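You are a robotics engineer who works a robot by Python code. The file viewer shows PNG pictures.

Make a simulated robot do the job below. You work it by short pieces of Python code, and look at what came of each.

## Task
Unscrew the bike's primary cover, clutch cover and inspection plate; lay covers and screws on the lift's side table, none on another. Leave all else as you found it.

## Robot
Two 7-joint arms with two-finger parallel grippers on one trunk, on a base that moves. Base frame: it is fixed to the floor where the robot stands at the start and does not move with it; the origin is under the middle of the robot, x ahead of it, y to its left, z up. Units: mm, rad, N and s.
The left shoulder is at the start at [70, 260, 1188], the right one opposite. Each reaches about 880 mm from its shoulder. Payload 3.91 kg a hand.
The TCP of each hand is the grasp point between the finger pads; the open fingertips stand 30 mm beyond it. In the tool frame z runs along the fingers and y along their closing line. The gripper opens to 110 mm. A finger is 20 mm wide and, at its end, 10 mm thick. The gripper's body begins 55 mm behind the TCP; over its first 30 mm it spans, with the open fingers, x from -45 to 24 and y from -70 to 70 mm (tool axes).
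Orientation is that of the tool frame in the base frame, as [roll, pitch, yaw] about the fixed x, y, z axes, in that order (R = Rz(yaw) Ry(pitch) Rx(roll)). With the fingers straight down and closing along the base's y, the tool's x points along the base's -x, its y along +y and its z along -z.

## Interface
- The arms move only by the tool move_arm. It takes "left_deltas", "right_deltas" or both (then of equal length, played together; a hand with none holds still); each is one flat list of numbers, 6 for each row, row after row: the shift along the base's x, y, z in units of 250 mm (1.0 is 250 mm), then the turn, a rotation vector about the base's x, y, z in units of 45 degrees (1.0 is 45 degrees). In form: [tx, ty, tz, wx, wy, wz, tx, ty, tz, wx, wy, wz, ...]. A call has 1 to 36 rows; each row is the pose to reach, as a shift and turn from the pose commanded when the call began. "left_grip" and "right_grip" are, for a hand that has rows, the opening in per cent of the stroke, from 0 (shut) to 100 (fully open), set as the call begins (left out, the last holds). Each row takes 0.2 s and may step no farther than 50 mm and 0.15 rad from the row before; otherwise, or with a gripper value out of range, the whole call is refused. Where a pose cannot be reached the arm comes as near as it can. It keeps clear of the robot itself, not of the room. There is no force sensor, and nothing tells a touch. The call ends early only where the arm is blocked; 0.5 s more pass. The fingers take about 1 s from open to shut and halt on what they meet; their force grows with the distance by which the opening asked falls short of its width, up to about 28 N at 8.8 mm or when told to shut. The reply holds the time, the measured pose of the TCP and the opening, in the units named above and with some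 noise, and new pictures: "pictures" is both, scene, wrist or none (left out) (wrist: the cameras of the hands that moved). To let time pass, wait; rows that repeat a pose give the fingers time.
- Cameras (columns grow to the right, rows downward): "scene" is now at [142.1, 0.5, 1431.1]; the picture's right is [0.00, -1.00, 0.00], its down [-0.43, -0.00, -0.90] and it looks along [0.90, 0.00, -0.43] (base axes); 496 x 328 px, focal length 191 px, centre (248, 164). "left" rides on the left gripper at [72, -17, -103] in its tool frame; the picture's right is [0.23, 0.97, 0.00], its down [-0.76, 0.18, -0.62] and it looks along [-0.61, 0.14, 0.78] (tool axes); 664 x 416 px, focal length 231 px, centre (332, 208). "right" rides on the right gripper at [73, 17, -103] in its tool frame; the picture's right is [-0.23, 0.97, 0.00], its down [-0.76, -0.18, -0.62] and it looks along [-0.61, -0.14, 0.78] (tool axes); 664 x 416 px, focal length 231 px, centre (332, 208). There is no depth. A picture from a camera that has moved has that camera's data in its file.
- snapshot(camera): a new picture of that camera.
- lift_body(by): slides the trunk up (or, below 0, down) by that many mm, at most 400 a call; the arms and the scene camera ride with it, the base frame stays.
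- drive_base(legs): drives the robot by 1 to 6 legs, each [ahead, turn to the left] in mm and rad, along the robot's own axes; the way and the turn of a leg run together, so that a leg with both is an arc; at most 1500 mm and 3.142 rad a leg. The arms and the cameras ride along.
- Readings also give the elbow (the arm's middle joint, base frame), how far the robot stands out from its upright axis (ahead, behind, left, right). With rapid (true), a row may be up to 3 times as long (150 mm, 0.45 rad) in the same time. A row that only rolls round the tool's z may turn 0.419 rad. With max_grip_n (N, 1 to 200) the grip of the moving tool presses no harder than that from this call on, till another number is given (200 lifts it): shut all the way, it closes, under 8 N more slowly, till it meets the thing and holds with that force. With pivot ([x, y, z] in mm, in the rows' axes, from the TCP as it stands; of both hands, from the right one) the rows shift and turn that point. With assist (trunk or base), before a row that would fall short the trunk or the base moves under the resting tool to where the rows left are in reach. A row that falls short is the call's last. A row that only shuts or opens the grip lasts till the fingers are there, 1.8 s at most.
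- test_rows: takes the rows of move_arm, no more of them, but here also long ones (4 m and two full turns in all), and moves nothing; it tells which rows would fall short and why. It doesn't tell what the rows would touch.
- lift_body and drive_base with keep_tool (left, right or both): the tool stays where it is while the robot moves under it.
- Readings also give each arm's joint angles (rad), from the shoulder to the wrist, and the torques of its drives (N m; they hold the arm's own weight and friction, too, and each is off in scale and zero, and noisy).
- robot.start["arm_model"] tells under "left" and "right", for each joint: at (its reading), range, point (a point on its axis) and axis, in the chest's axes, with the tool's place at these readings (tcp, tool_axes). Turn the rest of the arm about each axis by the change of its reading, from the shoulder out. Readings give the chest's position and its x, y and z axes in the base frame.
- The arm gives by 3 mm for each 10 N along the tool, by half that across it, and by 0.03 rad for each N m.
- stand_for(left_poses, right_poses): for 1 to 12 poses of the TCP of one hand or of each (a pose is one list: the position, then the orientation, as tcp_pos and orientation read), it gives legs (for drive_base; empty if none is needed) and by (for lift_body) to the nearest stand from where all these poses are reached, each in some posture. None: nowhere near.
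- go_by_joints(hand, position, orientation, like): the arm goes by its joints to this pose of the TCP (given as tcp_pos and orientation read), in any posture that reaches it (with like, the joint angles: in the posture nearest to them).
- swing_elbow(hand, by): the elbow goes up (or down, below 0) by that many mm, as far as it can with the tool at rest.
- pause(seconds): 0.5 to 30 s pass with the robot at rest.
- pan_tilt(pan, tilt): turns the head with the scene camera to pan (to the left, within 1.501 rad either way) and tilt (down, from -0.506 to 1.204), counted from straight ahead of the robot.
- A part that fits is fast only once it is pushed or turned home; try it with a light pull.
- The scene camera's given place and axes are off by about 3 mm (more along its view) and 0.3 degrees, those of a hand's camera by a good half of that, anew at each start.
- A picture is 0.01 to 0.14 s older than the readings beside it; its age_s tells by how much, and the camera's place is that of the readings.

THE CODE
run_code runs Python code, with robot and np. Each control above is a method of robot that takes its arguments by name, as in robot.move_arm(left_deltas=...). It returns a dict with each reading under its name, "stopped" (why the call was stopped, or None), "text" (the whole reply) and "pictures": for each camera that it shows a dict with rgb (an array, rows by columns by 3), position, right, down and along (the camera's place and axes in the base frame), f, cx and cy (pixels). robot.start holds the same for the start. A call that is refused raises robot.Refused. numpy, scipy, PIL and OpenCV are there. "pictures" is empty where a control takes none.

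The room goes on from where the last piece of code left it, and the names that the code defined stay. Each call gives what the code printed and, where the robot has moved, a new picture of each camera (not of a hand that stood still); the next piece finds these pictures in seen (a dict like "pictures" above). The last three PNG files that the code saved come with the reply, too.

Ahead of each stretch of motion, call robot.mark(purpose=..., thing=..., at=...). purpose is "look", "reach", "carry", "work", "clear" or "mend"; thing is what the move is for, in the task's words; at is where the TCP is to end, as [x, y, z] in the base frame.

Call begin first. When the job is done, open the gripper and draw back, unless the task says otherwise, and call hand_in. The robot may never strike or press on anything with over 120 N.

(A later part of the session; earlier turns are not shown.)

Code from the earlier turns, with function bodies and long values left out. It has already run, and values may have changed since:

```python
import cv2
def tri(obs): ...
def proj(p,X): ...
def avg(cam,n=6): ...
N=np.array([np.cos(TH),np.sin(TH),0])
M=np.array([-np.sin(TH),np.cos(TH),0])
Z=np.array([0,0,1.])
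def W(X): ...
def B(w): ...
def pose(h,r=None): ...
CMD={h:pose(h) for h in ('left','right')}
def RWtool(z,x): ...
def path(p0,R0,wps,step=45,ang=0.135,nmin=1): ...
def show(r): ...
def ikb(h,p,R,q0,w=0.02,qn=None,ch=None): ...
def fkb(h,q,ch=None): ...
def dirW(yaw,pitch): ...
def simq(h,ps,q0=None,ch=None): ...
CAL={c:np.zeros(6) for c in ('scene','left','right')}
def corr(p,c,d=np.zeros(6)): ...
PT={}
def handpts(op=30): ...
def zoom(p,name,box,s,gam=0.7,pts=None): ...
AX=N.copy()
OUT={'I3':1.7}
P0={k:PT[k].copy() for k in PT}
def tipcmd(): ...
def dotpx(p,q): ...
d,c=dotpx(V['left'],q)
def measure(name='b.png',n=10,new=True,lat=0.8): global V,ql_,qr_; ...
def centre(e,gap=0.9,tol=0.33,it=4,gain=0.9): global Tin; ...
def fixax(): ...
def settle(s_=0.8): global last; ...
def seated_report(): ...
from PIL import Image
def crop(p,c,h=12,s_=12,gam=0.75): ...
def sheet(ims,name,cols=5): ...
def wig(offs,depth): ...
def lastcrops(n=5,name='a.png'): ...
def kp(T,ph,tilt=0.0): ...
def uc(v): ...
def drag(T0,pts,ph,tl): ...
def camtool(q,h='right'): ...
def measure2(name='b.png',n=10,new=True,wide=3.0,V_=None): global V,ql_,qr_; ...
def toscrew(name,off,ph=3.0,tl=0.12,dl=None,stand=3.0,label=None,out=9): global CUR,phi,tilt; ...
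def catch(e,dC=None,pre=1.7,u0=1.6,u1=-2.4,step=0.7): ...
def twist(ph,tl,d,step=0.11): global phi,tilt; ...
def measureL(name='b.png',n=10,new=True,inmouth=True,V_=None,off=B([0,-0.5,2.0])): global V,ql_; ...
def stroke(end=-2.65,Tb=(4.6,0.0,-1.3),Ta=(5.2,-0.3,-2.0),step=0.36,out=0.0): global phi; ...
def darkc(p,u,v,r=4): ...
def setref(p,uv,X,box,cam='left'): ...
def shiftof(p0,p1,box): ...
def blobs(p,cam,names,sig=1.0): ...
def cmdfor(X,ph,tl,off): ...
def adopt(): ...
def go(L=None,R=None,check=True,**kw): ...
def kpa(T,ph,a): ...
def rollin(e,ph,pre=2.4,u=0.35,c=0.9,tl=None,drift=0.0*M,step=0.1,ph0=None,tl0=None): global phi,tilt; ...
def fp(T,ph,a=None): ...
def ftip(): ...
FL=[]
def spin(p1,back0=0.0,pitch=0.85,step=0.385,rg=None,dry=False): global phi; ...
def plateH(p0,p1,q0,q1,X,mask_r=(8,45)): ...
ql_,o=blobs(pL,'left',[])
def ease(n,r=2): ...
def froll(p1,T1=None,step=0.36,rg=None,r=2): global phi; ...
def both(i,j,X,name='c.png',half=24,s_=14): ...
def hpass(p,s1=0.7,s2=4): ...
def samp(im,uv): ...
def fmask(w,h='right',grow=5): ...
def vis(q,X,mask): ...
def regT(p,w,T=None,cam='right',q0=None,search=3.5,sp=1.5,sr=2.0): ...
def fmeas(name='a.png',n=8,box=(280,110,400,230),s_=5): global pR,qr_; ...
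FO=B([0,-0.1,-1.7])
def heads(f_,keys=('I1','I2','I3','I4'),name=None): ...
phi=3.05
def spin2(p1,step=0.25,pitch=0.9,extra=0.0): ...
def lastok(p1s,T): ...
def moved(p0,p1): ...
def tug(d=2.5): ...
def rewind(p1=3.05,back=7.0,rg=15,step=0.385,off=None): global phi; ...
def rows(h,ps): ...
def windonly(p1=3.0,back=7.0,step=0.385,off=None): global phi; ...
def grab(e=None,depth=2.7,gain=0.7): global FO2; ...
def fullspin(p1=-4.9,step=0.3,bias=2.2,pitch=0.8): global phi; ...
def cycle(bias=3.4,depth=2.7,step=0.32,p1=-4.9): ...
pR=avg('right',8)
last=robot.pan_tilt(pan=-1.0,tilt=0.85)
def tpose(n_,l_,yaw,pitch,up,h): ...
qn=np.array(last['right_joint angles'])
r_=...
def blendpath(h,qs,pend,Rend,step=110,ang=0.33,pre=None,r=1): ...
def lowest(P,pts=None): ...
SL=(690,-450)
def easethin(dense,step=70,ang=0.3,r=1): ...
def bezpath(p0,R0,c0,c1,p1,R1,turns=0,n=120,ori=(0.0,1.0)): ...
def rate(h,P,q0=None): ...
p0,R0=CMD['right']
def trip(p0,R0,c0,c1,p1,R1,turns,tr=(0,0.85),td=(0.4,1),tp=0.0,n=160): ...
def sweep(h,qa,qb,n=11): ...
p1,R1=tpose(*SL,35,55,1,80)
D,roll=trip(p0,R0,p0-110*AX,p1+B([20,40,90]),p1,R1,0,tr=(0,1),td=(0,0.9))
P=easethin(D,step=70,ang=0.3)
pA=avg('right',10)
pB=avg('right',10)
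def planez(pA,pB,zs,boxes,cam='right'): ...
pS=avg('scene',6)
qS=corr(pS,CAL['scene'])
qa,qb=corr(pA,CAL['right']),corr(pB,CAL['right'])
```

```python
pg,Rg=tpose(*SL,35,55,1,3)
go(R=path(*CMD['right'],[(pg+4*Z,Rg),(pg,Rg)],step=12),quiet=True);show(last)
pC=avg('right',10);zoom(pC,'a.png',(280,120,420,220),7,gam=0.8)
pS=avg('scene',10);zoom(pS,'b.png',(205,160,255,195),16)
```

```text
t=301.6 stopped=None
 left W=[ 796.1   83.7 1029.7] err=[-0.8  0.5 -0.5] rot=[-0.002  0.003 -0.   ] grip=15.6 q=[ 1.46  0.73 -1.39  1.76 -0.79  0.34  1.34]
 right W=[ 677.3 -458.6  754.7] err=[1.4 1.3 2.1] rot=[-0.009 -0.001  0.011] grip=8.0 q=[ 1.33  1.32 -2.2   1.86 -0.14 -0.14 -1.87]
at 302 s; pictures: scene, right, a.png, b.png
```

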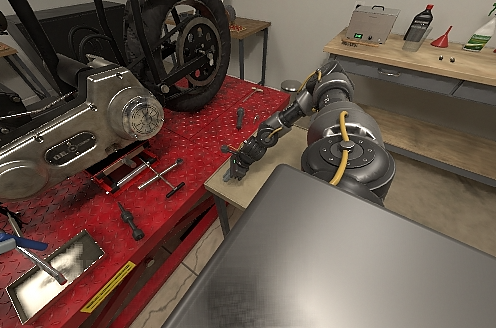

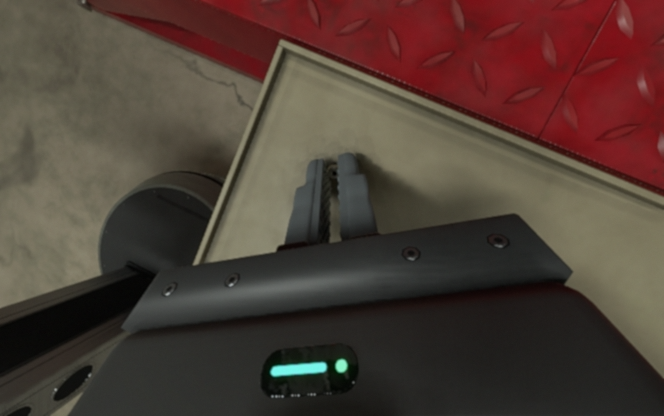

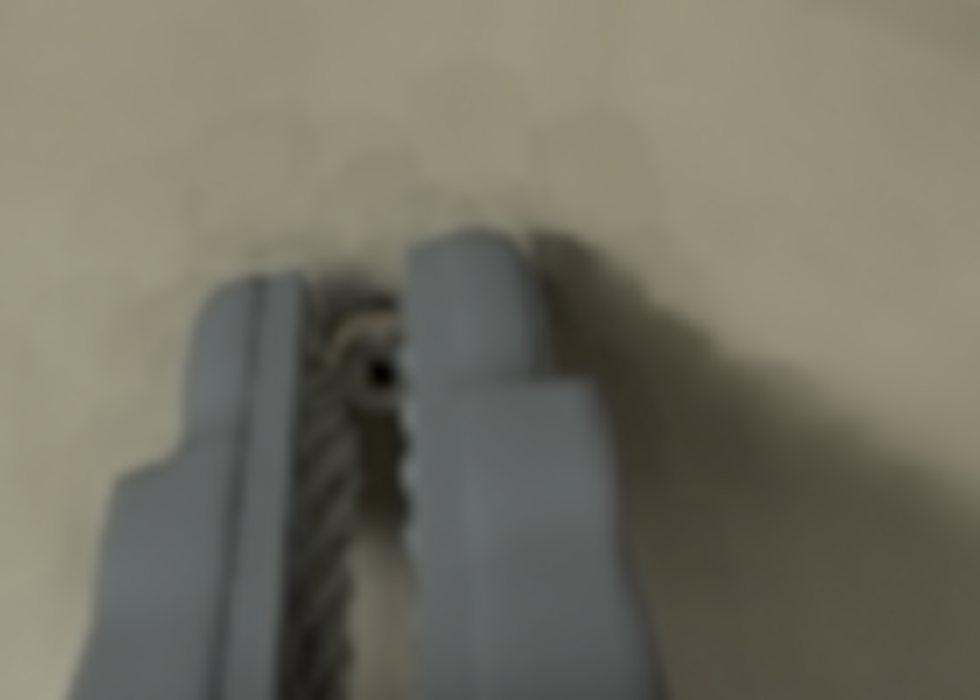

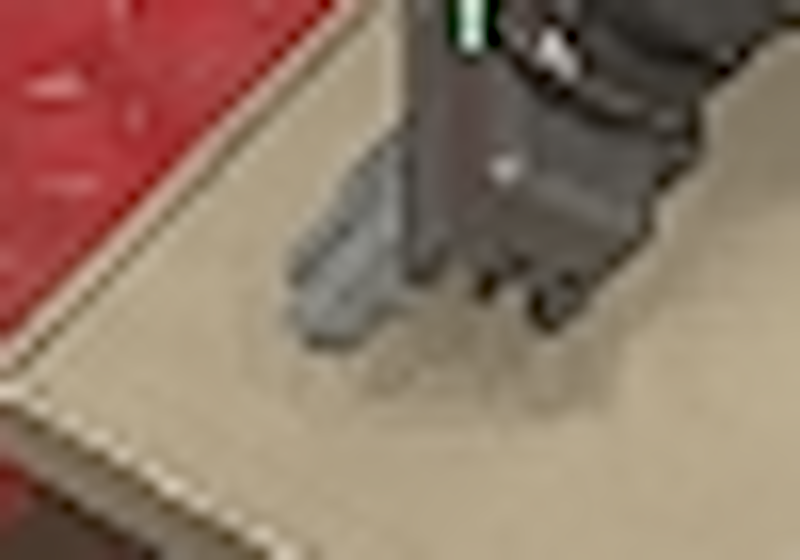

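```python
for i in range(3):
    p_,R_=CMD['right'];go(R=[(p_-3*Z,R_)]*2,quiet=True);pD=avg('right',6);m=moved(pC,pD);print(m,W(pose('right')[0]-CMD['right'][0]).round(1),last['right_joint torques'],W(ftip()));pC=pD
    if m[1]>-1.2: break
zoom(pC,'a.png',(280,120,420,220),7,gam=0.8)
```

```text
(array([-0.43,  0.3 ]), 0.04, 0.99) [1.1 1.1 4.8] [6.22, 1.88, 2.46, 0.2, 0.77, 0.0, 0.25] [ 690. -450.  725.]
at 302 s; pictures: scene, a.png
```

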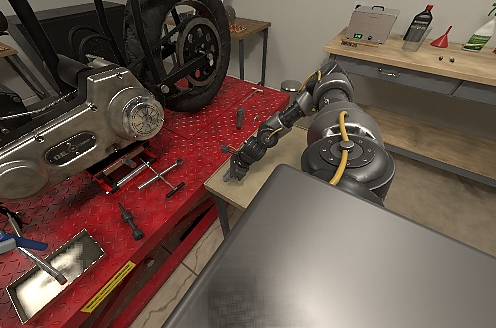

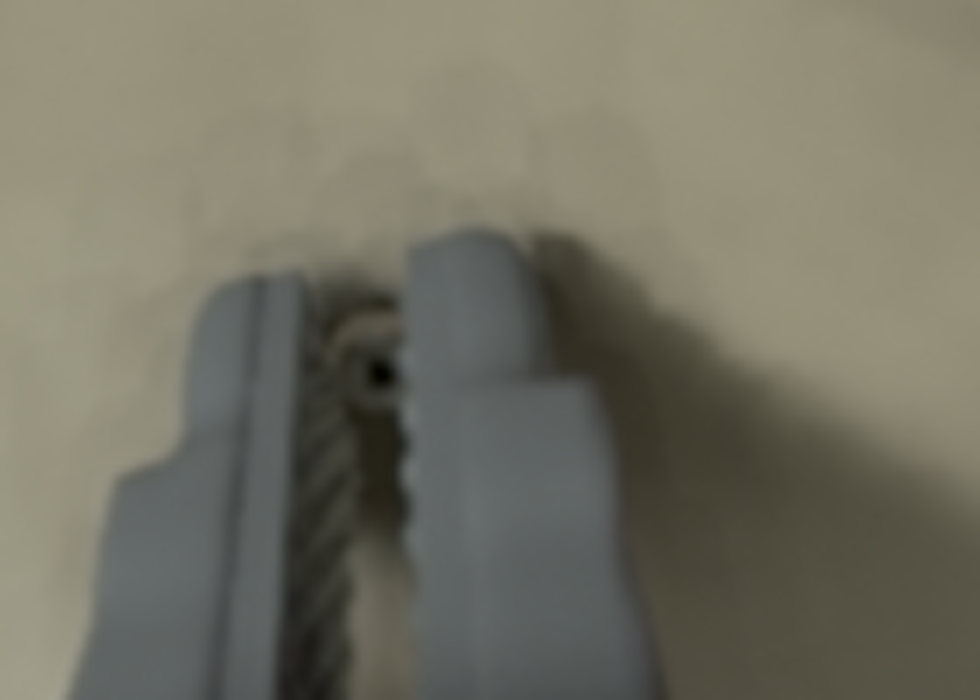

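```python
TZ=722.0
p_,R_=CMD['right'];go(R=[(p_+5*Z,R_)],quiet=True)
robot.mark(purpose='clear',thing='front screw of the inspection plate',at=(p_+40*Z).tolist())
go(R=[CMD['right']],rg=18,quiet=True)
pC=avg('right',6);zoom(pC,'a.png',(280,120,420,220),7,gam=0.8)
p_,R_=CMD['right'];pe,Re=fp(PT['I1']-(12+OUT['I1'])*AX+FO,3.0)
for td,tr,c in (((0,0.6),(0,1),80),((0,0.5),(0.2,1),50),((0,0.6),(0.1,1),70)):
    D2,roll2=trip(p_,R_,p_+B([0,20,170]),pe-c*AX,pe,Re,1,tr=tr,td=td);P=easethin(D2,ang=0.38)
    print(round(roll2,1),rate('right',P),robot.test_rows(right_deltas=rows('right',P))['text'][:120])
def hump(P,w=20):
    """least gap of the hand to the clutch hump, the cover's face and the lift top"""
    o=[]
    for p,R in P:
        X=W(p+handpts(w)@R.T);r_=np.hypot(X[:,1]+349,X[:,2]-1010)
        d=np.hypot(np.maximum(915-X[:,0],0),np.maximum(r_-95,0));o.append(round(min(d.min(),X[:,2].min()-TZ)))
    return o
print(hump(P))
```

```text
6.5 {'n': 19, 'err': np.float64(0.0), 'marg': np.float64(0.0), 'travel': np.float64(7.4), 'maxstep': np.float64(0.54), 'q': array([ 0.45,  0.11, -0.45,  1.79,  0.47, -0.65,  3.  ])} every row is in reach
6.5 {'n': 20, 'err': np.float64(0.0), 'marg': np.float64(0.0), 'travel': np.float64(7.7), 'maxstep': np.float64(0.43), 'q': array([ 0.45,  0.11, -0.45,  1.79,  0.47, -0.65,  3.  ])} every row is in reach
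6.5 {'n': 20, 'err': np.float64(0.0), 'marg': np.float64(0.0), 'travel': np.float64(7.3), 'maxstep': np.float64(0.52), 'q': array([ 0.45,  0.11, -0.45,  1.79,  0.47, -0.65,  3.  ])} every row is in reach
[35, 67, 85, 103, 121, 136, 140, 127, 113, 98, 82, 65, 47, 30, 18, 22, 25, 24, 25, 26]
at 303 s; pictures: scene, right, a.png
```

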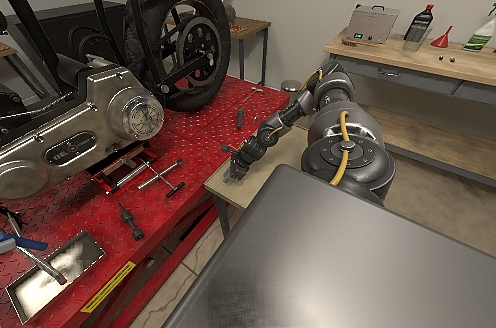

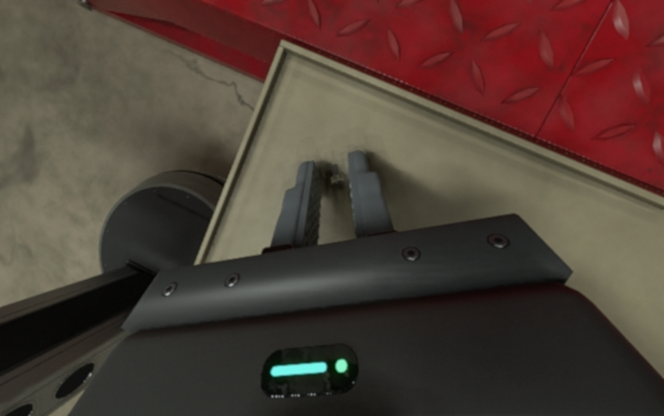

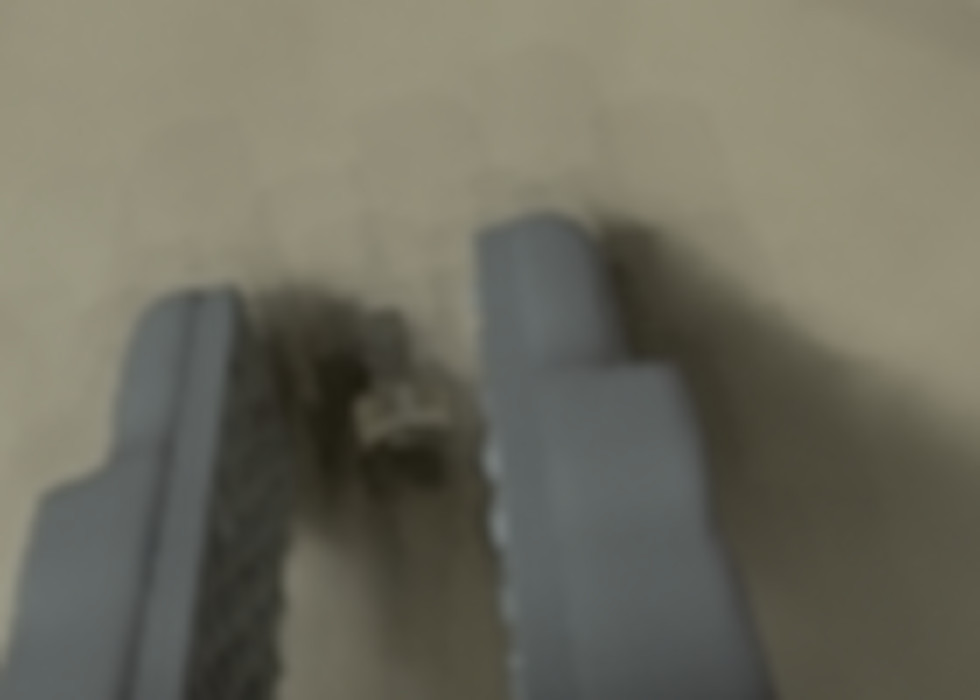

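```python
DONE=['I3'];CUR='I1';PT['I1']=P0['I1']-OUT['I1']*N
def tobike(X,ph=3.0,stand=11,off=None,rg=None,label='',cs=(110,95,130),lift=170):
    global phi
    p_,R_=CMD['right'];pe,Re=fp(X-stand*AX+(FO if off is None else off),ph);best=None
    for c in cs:
      for td,tr in (((0,0.6),(0.1,1)),((0,0.5),(0.2,1)),((0,0.7),(0,1))):
        for turns in (0,1):
            D2,roll2=trip(p_,R_,p_+B([0,20,lift]),pe-c*AX,pe,Re,turns,tr=tr,td=td);P=easethin(D2,ang=0.38)
            q7=last['right_joint angles'][6]
            if abs(q7+roll2*0.75-(ph-0.1))>2.2: continue
            if 'every row' not in robot.test_rows(right_deltas=rows('right',P))['text']: continue
            a=rate('right',P)
            if a['q'][6]>ph-1.2 and (best is None or a['travel']+3*a['maxstep']<best[0]): best=(a['travel']+3*a['maxstep'],P,a)
      if best: break
    _,P,a=best;print(a,'hump',min(hump(P)[2:]))
    robot.mark(purpose='reach',thing=label,at=pe.tolist())
    go(R=P,rapid=True,quiet=True,rg=rg);phi=ph;settle(0.5)
tobike(PT['I1'],label='rear screw of the inspection plate',rg=16)
e=fmeas('a.png',box=(230,90,400,230));print(heads(FL[-1]));show(last)
```

```text
{'n': 20, 'err': np.float64(0.0), 'marg': np.float64(0.0), 'travel': np.float64(7.4), 'maxstep': np.float64(0.48), 'q': array([ 0.46,  0.1 , -0.45,  1.79,  0.47, -0.65,  3.  ])} hump 24
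t 308.2 phi 3.00 fingertips [-9.99 -0.24 -0.58] cmd [-11.   -0.1  -1.7] grip 17.7 cc 0.96 tq [13.49, -1.94, 0.64, 6.22, 0.23, 0.86, 0.23]
{'I1': (0.26, -0.18), 'I2': (0.53, 0.02), 'I3': (0.09, -2.51), 'I4': (1.02, -0.39)}
t=308.2 stopped=None
 left W=[ 796.4   84.7 1029.4] err=[-0.5  1.4 -0.8] rot=[-0.004  0.002  0.   ] grip=15.6 q=[ 1.46  0.73 -1.39  1.76 -0.79  0.34  1.34]
 right W=[ 936.5 -198.3 1011.3] err=[1.5 1.4 0.7] rot=[-0.014  0.003 -0.001] grip=17.7 q=[ 0.47  0.13 -0.49  1.79  0.5  -0.67  3.01]
at 308 s; pictures: scene, right, a.png
```

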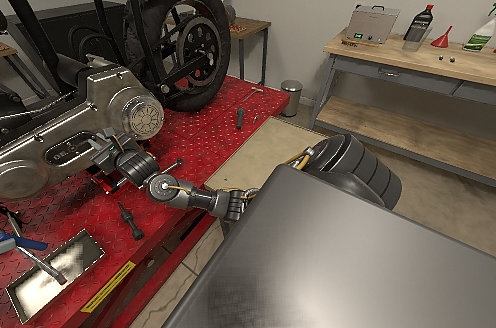

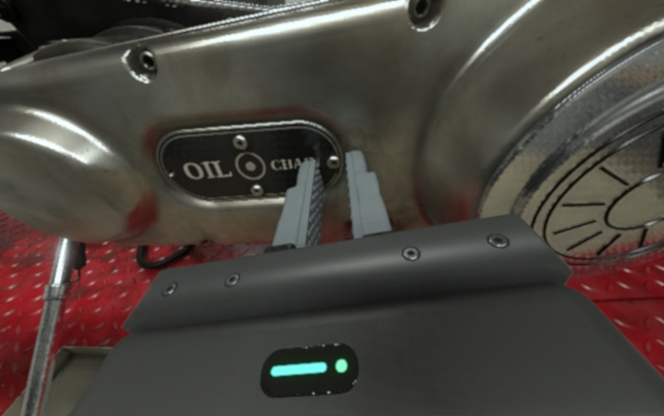

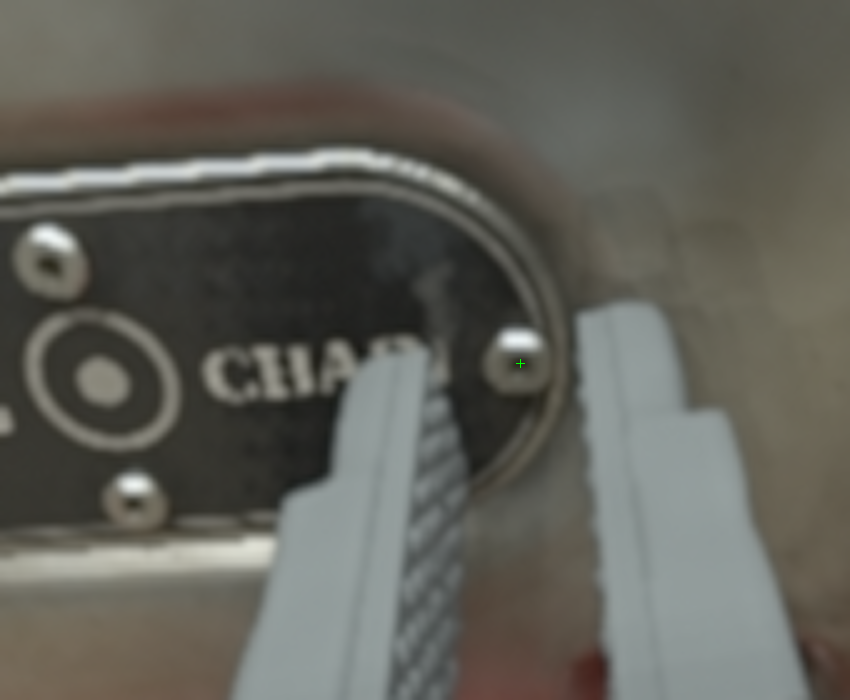

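```python
T=ftip()+B([2.5-W(e)[0],-0.7*W(e)[1],-0.7*W(e)[2]])
go(R=[fp(T-d*AX,phi) for d in (5,1.5,0,0)],quiet=True);fmeas(None)
robot.mark(purpose='work',thing='rear screw of the inspection plate',at=CMD['right'][0].tolist())
go(R=[CMD['right']],rg=0,quiet=True);fmeas(None)
froll(2.45,step=0.15,r=1);e=fmeas('b.png')
```

```text
t 309.1 phi 3.00 fingertips [ 0.3  -0.39  0.1 ] cmd [ 1.5  0.1 -1.3] grip 17.7 cc 0.97 tq [13.96, -2.7, 0.54, 5.95, -0.16, 0.88, 0.24]
t 309.9 phi 3.00 fingertips [ 0.25 -0.13  0.22] cmd [ 1.5  0.1 -1.3] grip 7.3 cc 0.96 tq [14.42, -1.79, 0.57, 5.94, -0.03, 0.84, 0.28]
t 311.2 phi 2.45 fingertips [ 0.11 -0.74 -0.71] cmd [ 1.5  0.1 -1.3] grip 7.4 cc 0.97 tq [16.33, -2.47, 0.66, 6.47, -0.54, 1.16, 0.19]
at 311 s; pictures: scene, right, b.png
```

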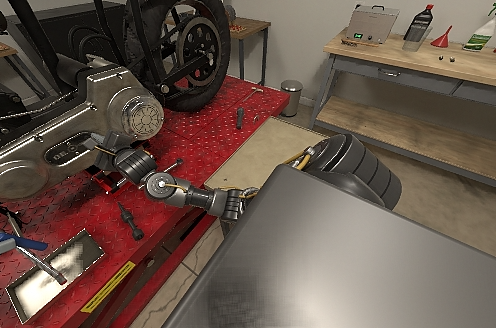

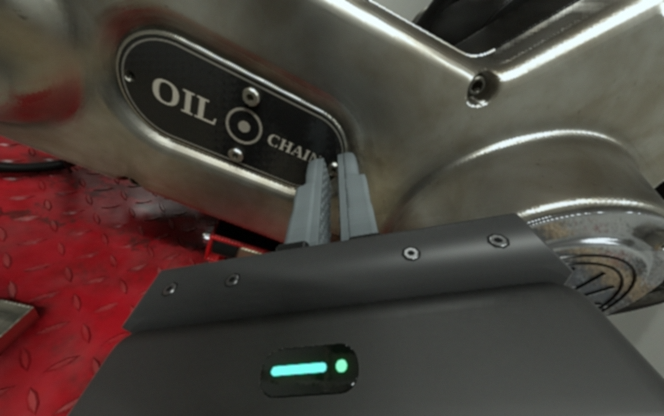

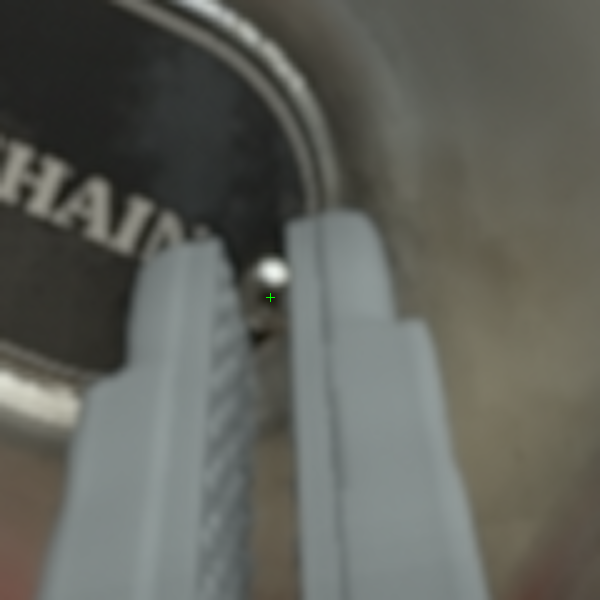

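```python
def chk():
    e_=W(pose('right')[0]-CMD['right'][0]);print('phi %.2f'%phi,'grip',last['right_gripper_width'],'err',e_.round(1),'tq',last['right_joint torques']);return last['right_gripper_width']>6.3 and np.hypot(e_[1],e_[2])<4.0
for p1 in (1.6,0.3,-1.4,-3.1):
    spin2(p1,step=0.22,pitch=0.6)
    if not chk(): break
e=fmeas('b.png')
```

```text
phi 1.60 grip 7.3 err [-2.2  0.4 -0.3] tq [16.54, -0.5, 3.42, 5.23, 0.63, 1.07, 0.22]
phi 0.30 grip 7.3 err [-2.6  0.2  0.3] tq [16.14, 0.92, 4.8, 3.49, 1.11, 0.82, 0.28]
phi -1.40 grip 7.3 err [-2.6  0.6  0.1] tq [18.48, 1.09, 6.65, 1.51, 2.07, 0.85, 0.23]
phi -3.10 grip 7.3 err [-1.5  0.8 -0.7] tq [18.94, -0.82, 6.21, -1.06, 2.11, 0.66, 0.3]
t 319.0 phi -3.10 fingertips [-0.23 -0.18 -0.92] cmd [ 1.   0.1 -1.3] grip 7.3 cc 0.95 tq [18.94, -0.82, 6.21, -1.06, 2.11, 0.66, 0.3]
at 319 s; pictures: scene, right, b.png
```

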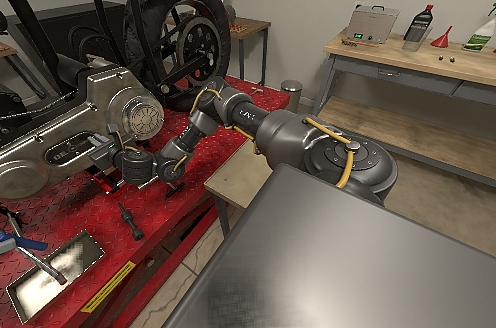

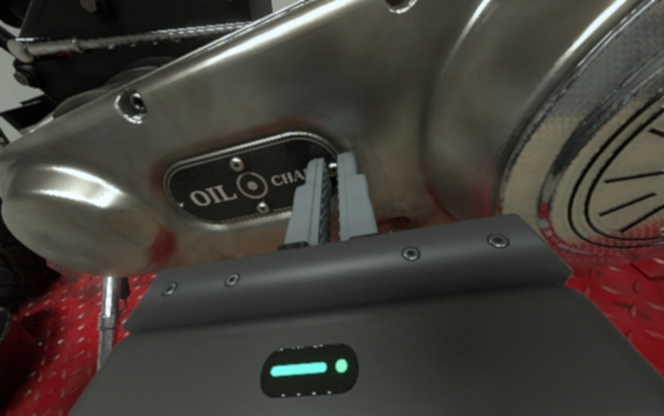

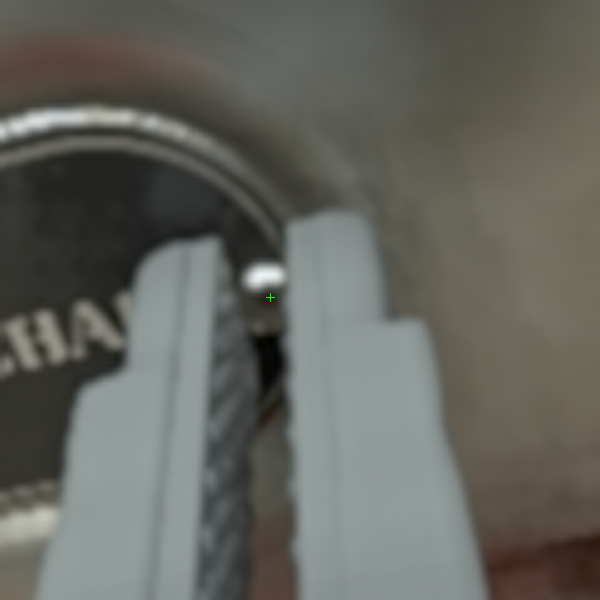

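```python
spin2(-4.9,step=0.28,pitch=0.8);chk()
d=0.8*7.9/6.283;PT['I1']=PT['I1']-d*N;OUT['I1']+=d
FO2=B([0,0.1,-1.2])
def cycle(bias=None,depth=2.5,step=0.3,p1=-4.9):
    rewind(2.95);e=fmeas(None,n=5);h=heads(FL[-1],(CUR,));print(' head',h)
    if CUR in h and h[CUR][0]<-1.0: return 'head lower than expected'
    w=grab(e,depth)
    if not 6.5<w<9.5: print('bad grip',w);return 'bad'
    late=OUT[CUR]>2.7;b=(3.4 if late else 0.3) if bias is None else bias
    fullspin(p1,bias=b,step=step);en=(pose('right')[0]-CMD['right'][0])@N;w=last['right_gripper_width'];print(' spun: grip',w,'errN %.1f'%en,'out %.1f'%OUT[CUR])
    if w<6.5: return 'slipped'
    if late and en<1.8 and tug(2.0): return 'free'
r_=cycle(depth=2.0);print(r_)
```

```text
right hand would fall short: row 7, 8 (row 7: joint 3, 7 at its end (1 is at the shoulder); short by 2.0 mm and 0.122 rad; another posture of the arm reaches the last pose; with assist the robot looks for a place from which the rows are in reach)
Traceback (most recent call last):
  File "code189", line 1, in <module>
    spin2(-4.9,step=0.28,pitch=0.8);chk()
    ~~~~~^^^^^^^^^^^^^^^^^^^^^^^^^^
  File "code164", line 2, in spin2
    froll(p1,ftip()-AX*(pitch*(phi-p1)/6.283+extra),step=step,r=1)
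    ~~~~~^^^^^^^^^^^^^^^^^^^^^^^^^^^^^^^^^^^^^^^^^^^^^^^^^^^^^^^^^
  File "code158", line 9, in froll
    go(R=P,rapid=True,quiet=True,rg=rg);phi=p1
    ~~^^^^^^^^^^^^^^^^^^^^^^^^^^^^^^^^^
  File "code134", line 11, in go
    if 'every row is in reach' not in t: print(t[:600]);raise RuntimeError('not in reach; nothing moved')
                                                        ^^^^^^^^^^^^^^^^^^^^^^^^^^^^^^^^^^^^^^^^^^^^^^^^^
RuntimeError: not in reach; nothing moved
at 319 s; pictures: scene
```

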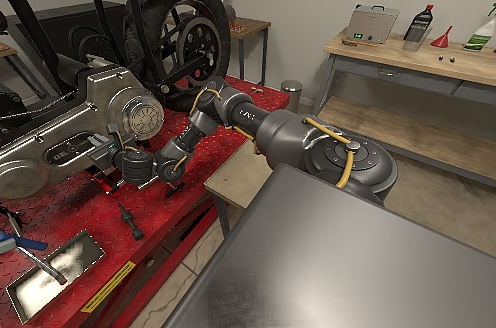

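```python
p1=lastok(np.arange(-4.8,-3.2,0.1),ftip())+0.2;print(p1);PEND=p1
spin2(p1,step=0.28,pitch=0.8);chk()
d=0.8*(3.0-p1)/6.283;PT['I1']=PT['I1']-d*N;OUT['I1']+=d
FO2=B([0,0.1,-1.2])
def cycle(bias=None,depth=2.5,step=0.3,p1=None):
    rewind(2.95);e=fmeas(None,n=5);h=heads(FL[-1],(CUR,));print(' head',h)
    if CUR in h and h[CUR][0]<-1.0: return 'head lower than expected'
    w=grab(e,depth)
    if not 6.5<w<9.5: print('bad grip',w);return 'bad'
    late=OUT[CUR]>2.7;b=(3.4 if late else 0.3) if bias is None else bias
    fullspin(PEND if p1 is None else p1,bias=b,step=step);en=(pose('right')[0]-CMD['right'][0])@N;w=last['right_gripper_width'];print(' spun: grip',w,'errN %.1f'%en,'out %.1f'%OUT[CUR])
    if w<6.5: return 'slipped'
    if late and en<1.8 and tug(2.0): return 'free'
r_=cycle(depth=2.0);print(r_)
```

```text
-4.4
phi -4.40 grip 7.3 err [-1.5  0.5 -0.5] tq [20.15, -1.04, 4.34, -3.31, 2.66, 0.09, 0.25]
t 326.6 phi 2.95 fingertips [-4.57  0.35  0.01] cmd [-5.   0.1 -1.2] grip 16.7 cc 0.97 tq [13.09, -3.66, -1.54, 6.54, -0.2, 0.9, 0.24]
 head {'I1': (0.44, -0.16)}
 spun: grip 7.8 errN 0.4 out 2.4
None
at 334 s; pictures: scene, right
```

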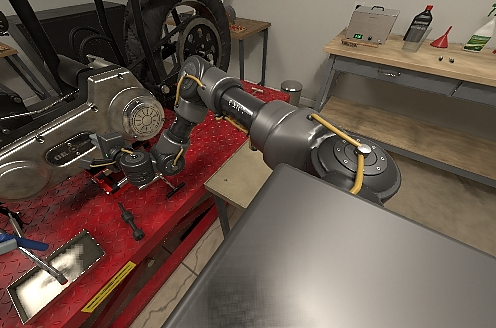

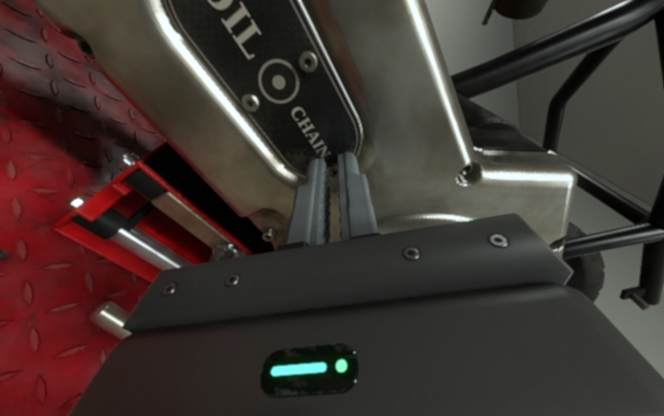

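```python
for i in range(3):
    r_=cycle(step=0.33)
    if r_: break
print(r_,phi)
```

```text
t 339.7 phi 2.95 fingertips [-4.58 -0.27 -0.61] cmd [-5.   0.1 -1.2] grip 16.7 cc 0.96 tq [13.11, -3.05, -1.25, 6.42, -0.12, 0.9, 0.23]
 head {'I1': (0.8, 0.02)}
 spun: grip 7.7 errN -1.0 out 3.4
t 352.1 phi 2.95 fingertips [-4.62 -0.21 -0.55] cmd [-5.   0.1 -1.2] grip 16.8 cc 0.96 tq [13.56, -3.2, -1.39, 6.69, -0.18, 0.9, 0.24]
 head {'I1': (1.26, 0.04)}
 spun: grip 8.0 errN -0.3 out 4.3
tug (array([ 0.71, -0.47]), 0.66, 0.98) grip 8.0 errN 1.1
t 365.6 phi 2.95 fingertips [-4.81 -0.44 -0.4 ] cmd [-5.   0.1 -1.2] grip 16.9 cc 0.96 tq [13.47, -3.19, -1.24, 6.4, -0.17, 0.81, 0.24]
 head {'I1': (3.66, 0.61)}
bad grip 0.2
bad 2.95
at 367 s; pictures: scene, right
```

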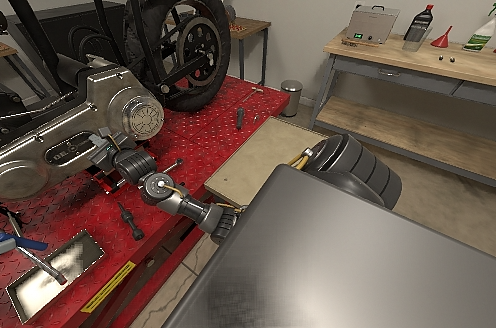

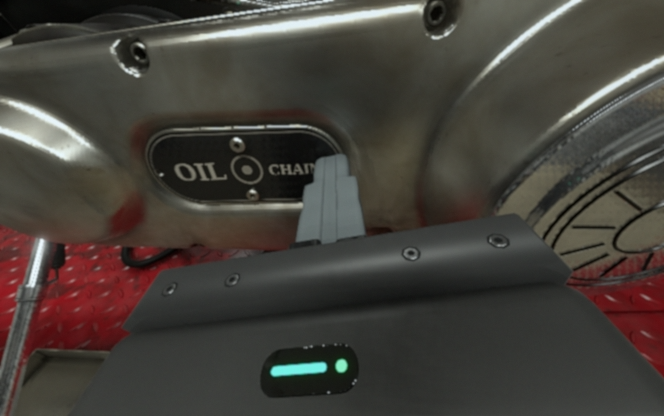

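```python
zoom(FL[-1]['p'],'a.png',(280,110,400,230),7,pts=[proj(FL[-1]['q'],PT['I1']),proj(FL[-1]['q'],P0['I1']+3*N)])
pS=avg('scene',10);zoom(pS,'b.png',(60,130,230,260),7,gam=0.8)
pL=avg('left',10);zoom(pL,'c.png',(330,0,560,260),4)
```

```text
at 367 s; pictures: a.png, b.png, c.png
```

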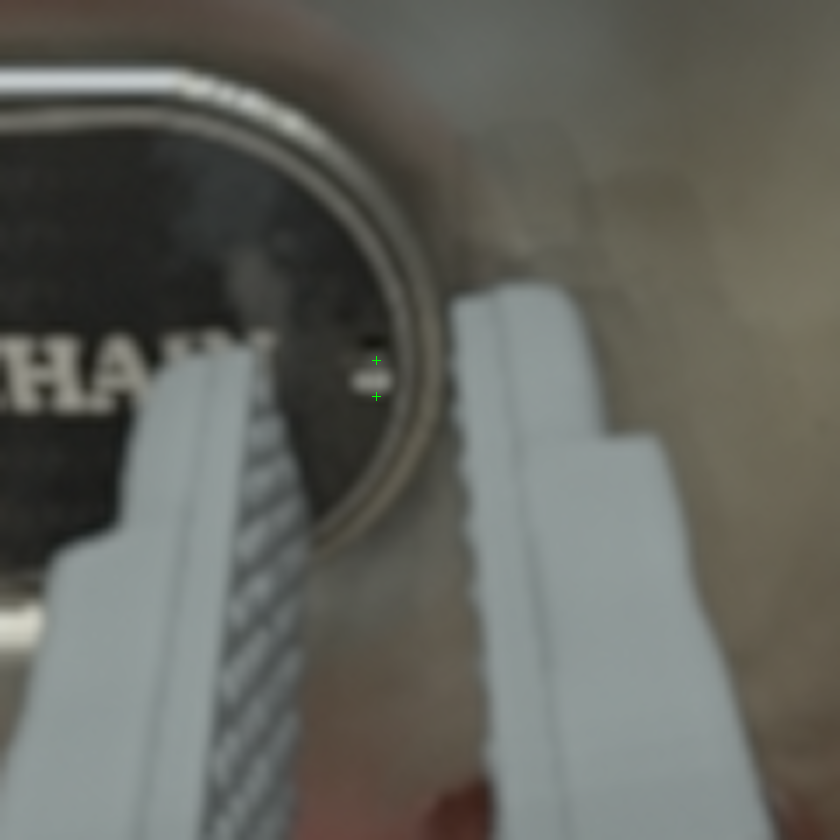

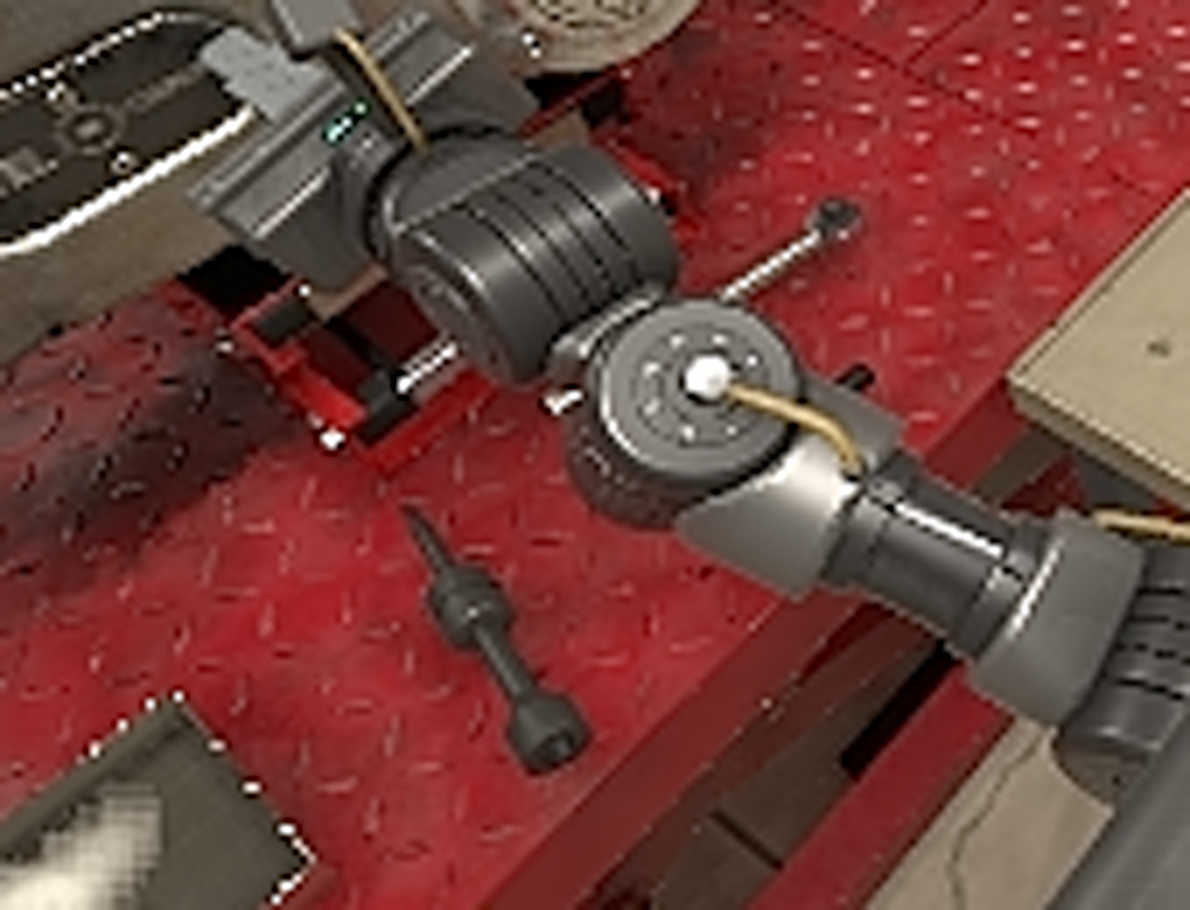

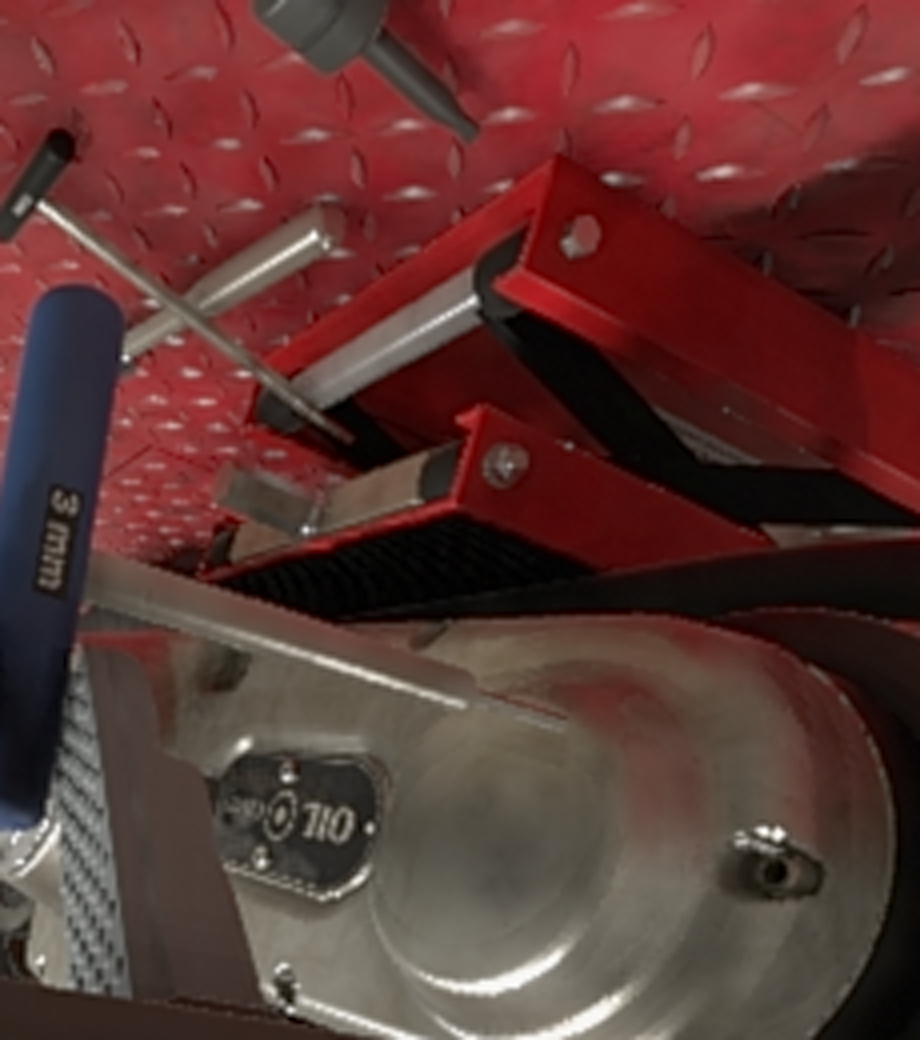

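```python
pS=avg('scene',30);A=np.asarray(qS['rgb'],np.float32);Bm=np.asarray(pS['rgb'],np.float32)
d,cc=shiftof(qS,pS,(20,200,110,320));print(d,cc)
Bw=cv2.warpAffine(Bm,np.array([[1,0,d[0]],[0,1,d[1]]],np.float32),(496,328),flags=cv2.INTER_CUBIC|cv2.WARP_INVERSE_MAP)
D=np.abs(Bw-A).max(2);Image.fromarray(cv2.resize((D*4).clip(0,255).astype(np.uint8)[100:328,0:300],None,fx=4.5,fy=4.5,interpolation=cv2.INTER_NEAREST)).save('a.png')
pL=avg('left',20);zoom(pL,'b.png',(290,0,560,140),5.5,gam=0.8)
zoom(ql_,'c.png',(290,0,560,140),5.5,gam=0.8)
```

```text
[ 0.008 -0.037] 0.994448201968033
at 367 s; pictures: a.png, b.png, c.png
```

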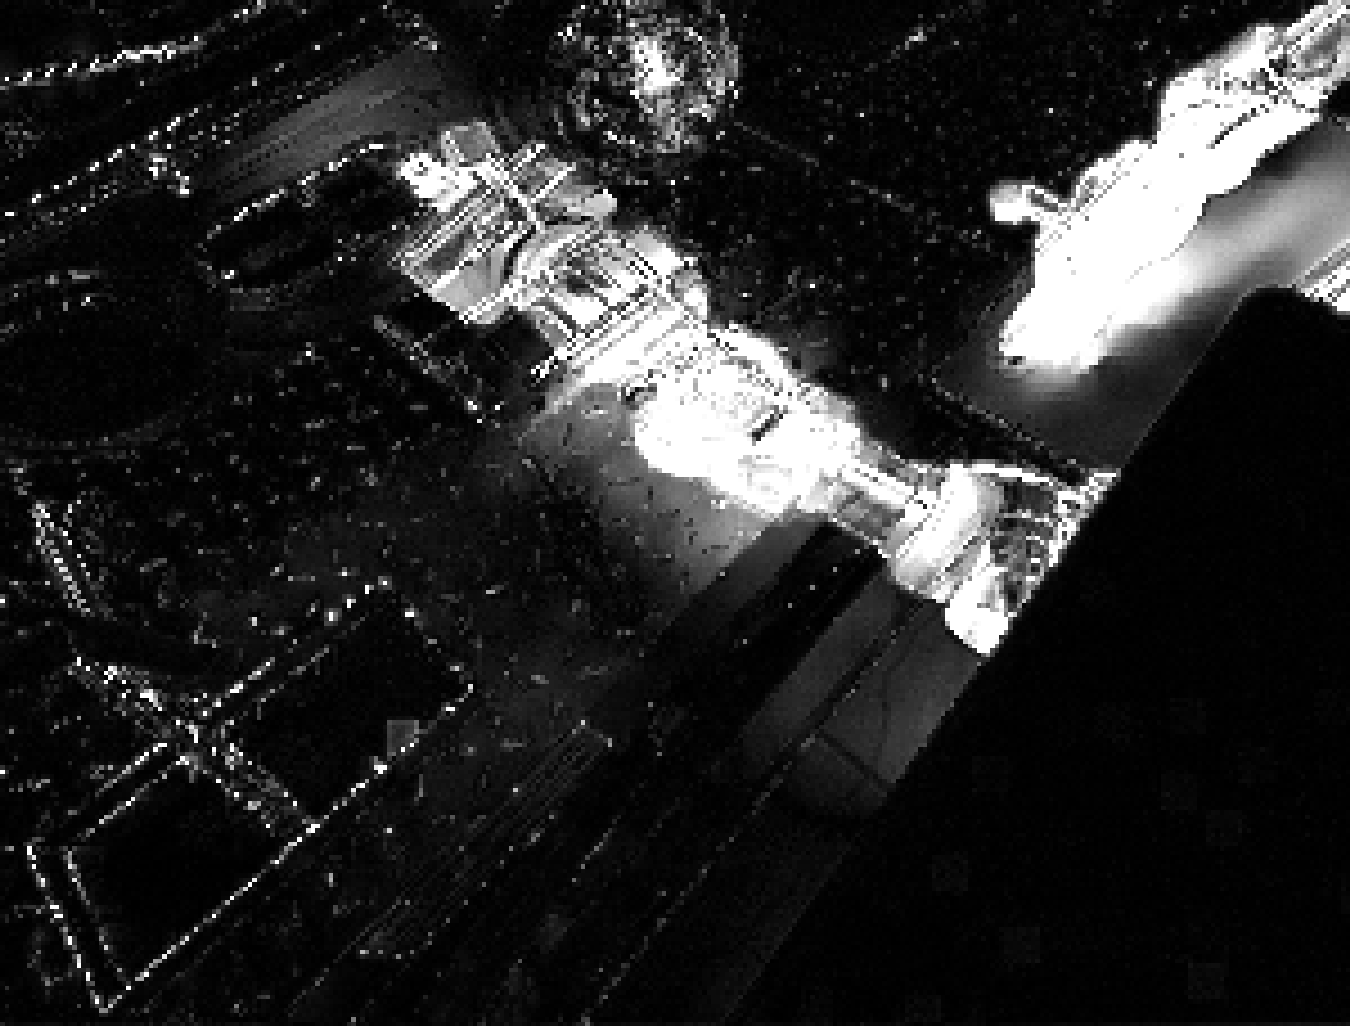

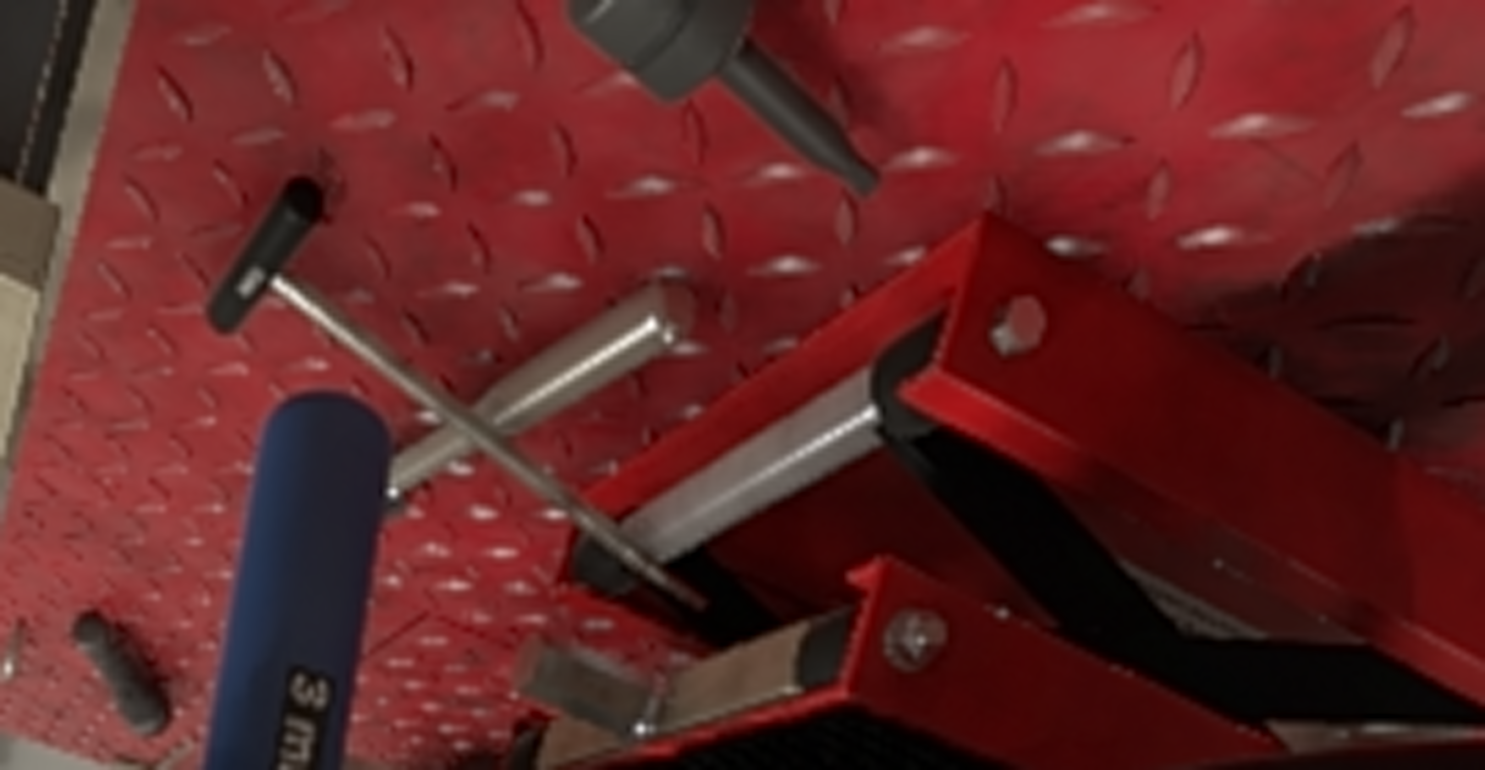

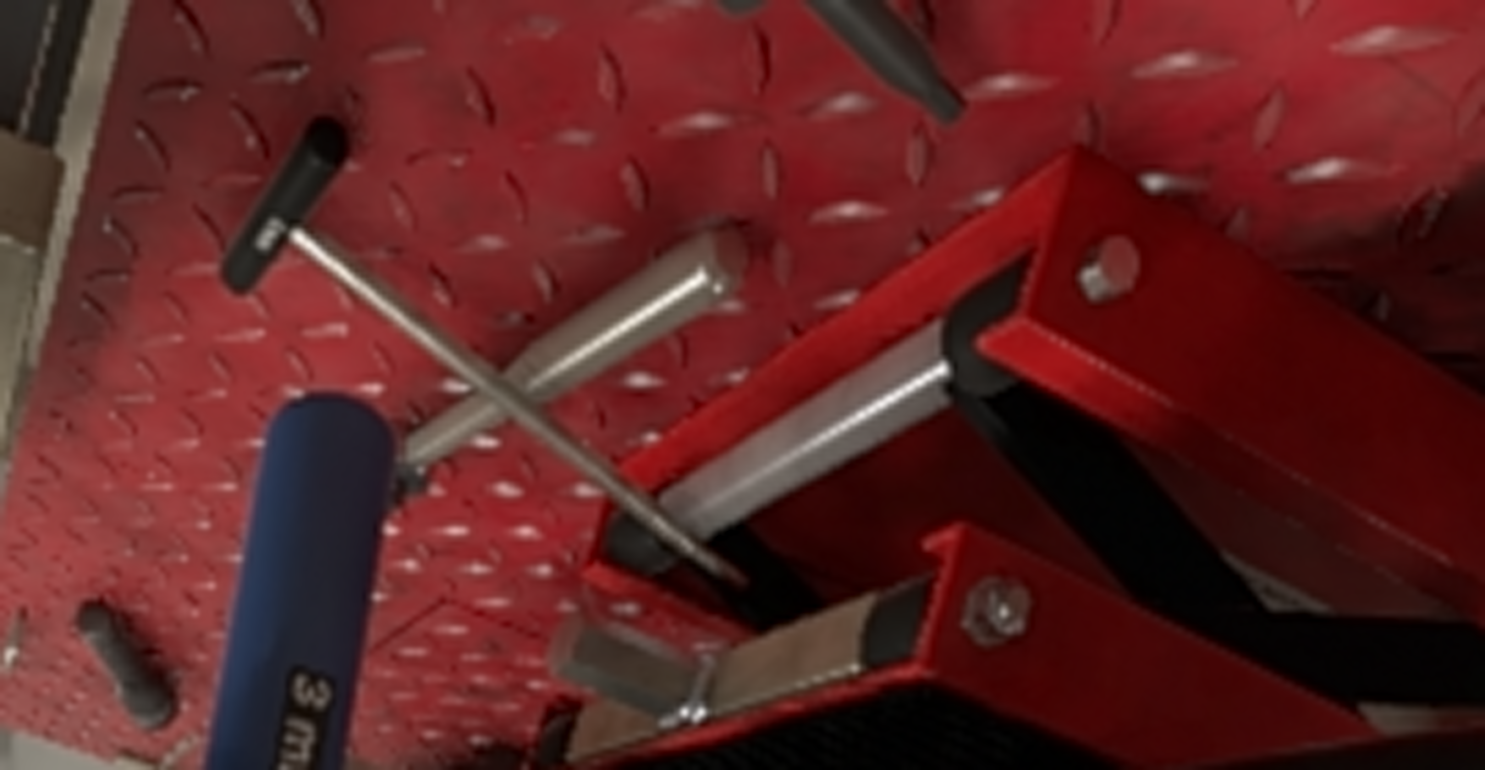

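```python
p0,R0=CMD['right'];R1=RWtool(dirW(5,42),[0,0,1]);p1=B([815,-200,915])
D,roll=trip(p0,R0,p0-70*AX,p1+B([0,0,50]),p1,R1,0,tr=(0,1),td=(0.2,1));P=easethin(D,step=45,ang=0.2)
print(roll,rate('right',P),robot.test_rows(right_deltas=rows('right',P))['text'][:200])
robot.mark(purpose='mend',thing='find the dropped rear screw of the inspection plate',at=p1.tolist())
go(R=P,rapid=True,rg=25);settle(0.5)
pR=avg('right',20);zoom(pR,'a.png',(0,0,664,300),2.25,gam=0.75)
pS=avg('scene',30);Bm=np.asarray(pS['rgb'],np.float32);D=np.abs(Bm-A).max(2)
Image.fromarray(cv2.resize((D*4).clip(0,255).astype(np.uint8)[100:328,0:300],None,fx=4.5,fy=4.5,interpolation=cv2.INTER_NEAREST)).save('b.png')
```

```text
0.15807606011140593 {'n': 7, 'err': np.float64(9.7), 'marg': np.float64(0.0), 'travel': np.float64(2.3), 'maxstep': np.float64(0.77), 'q': array([ 0.42, -0.4 , -0.08,  2.03,  1.47, -1.23,  1.51])} right hand would fall short: row 6, 7 (row 6: the arm would meet the robot's body; short by 27.0 mm and 0.192 rad; another posture of the arm reaches the last pose; with assist the robot looks for a p
right hand would fall short: row 6, 7 (row 6: the arm would meet the robot's body; short by 27.0 mm and 0.192 rad; another posture of the arm reaches the last pose; with assist the robot looks for a place from which the rows are in reach)
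Traceback (most recent call last):
  File "code194", line 5, in <module>
    go(R=P,rapid=True,rg=25);settle(0.5)
    ~~^^^^^^^^^^^^^^^^^^^^^^
  File "code134", line 11, in go
    if 'every row is in reach' not in t: print(t[:600]);raise RuntimeError('not in reach; nothing moved')
                                                        ^^^^^^^^^^^^^^^^^^^^^^^^^^^^^^^^^^^^^^^^^^^^^^^^^
RuntimeError: not in reach; nothing moved
at 367 s; pictures: scene
```

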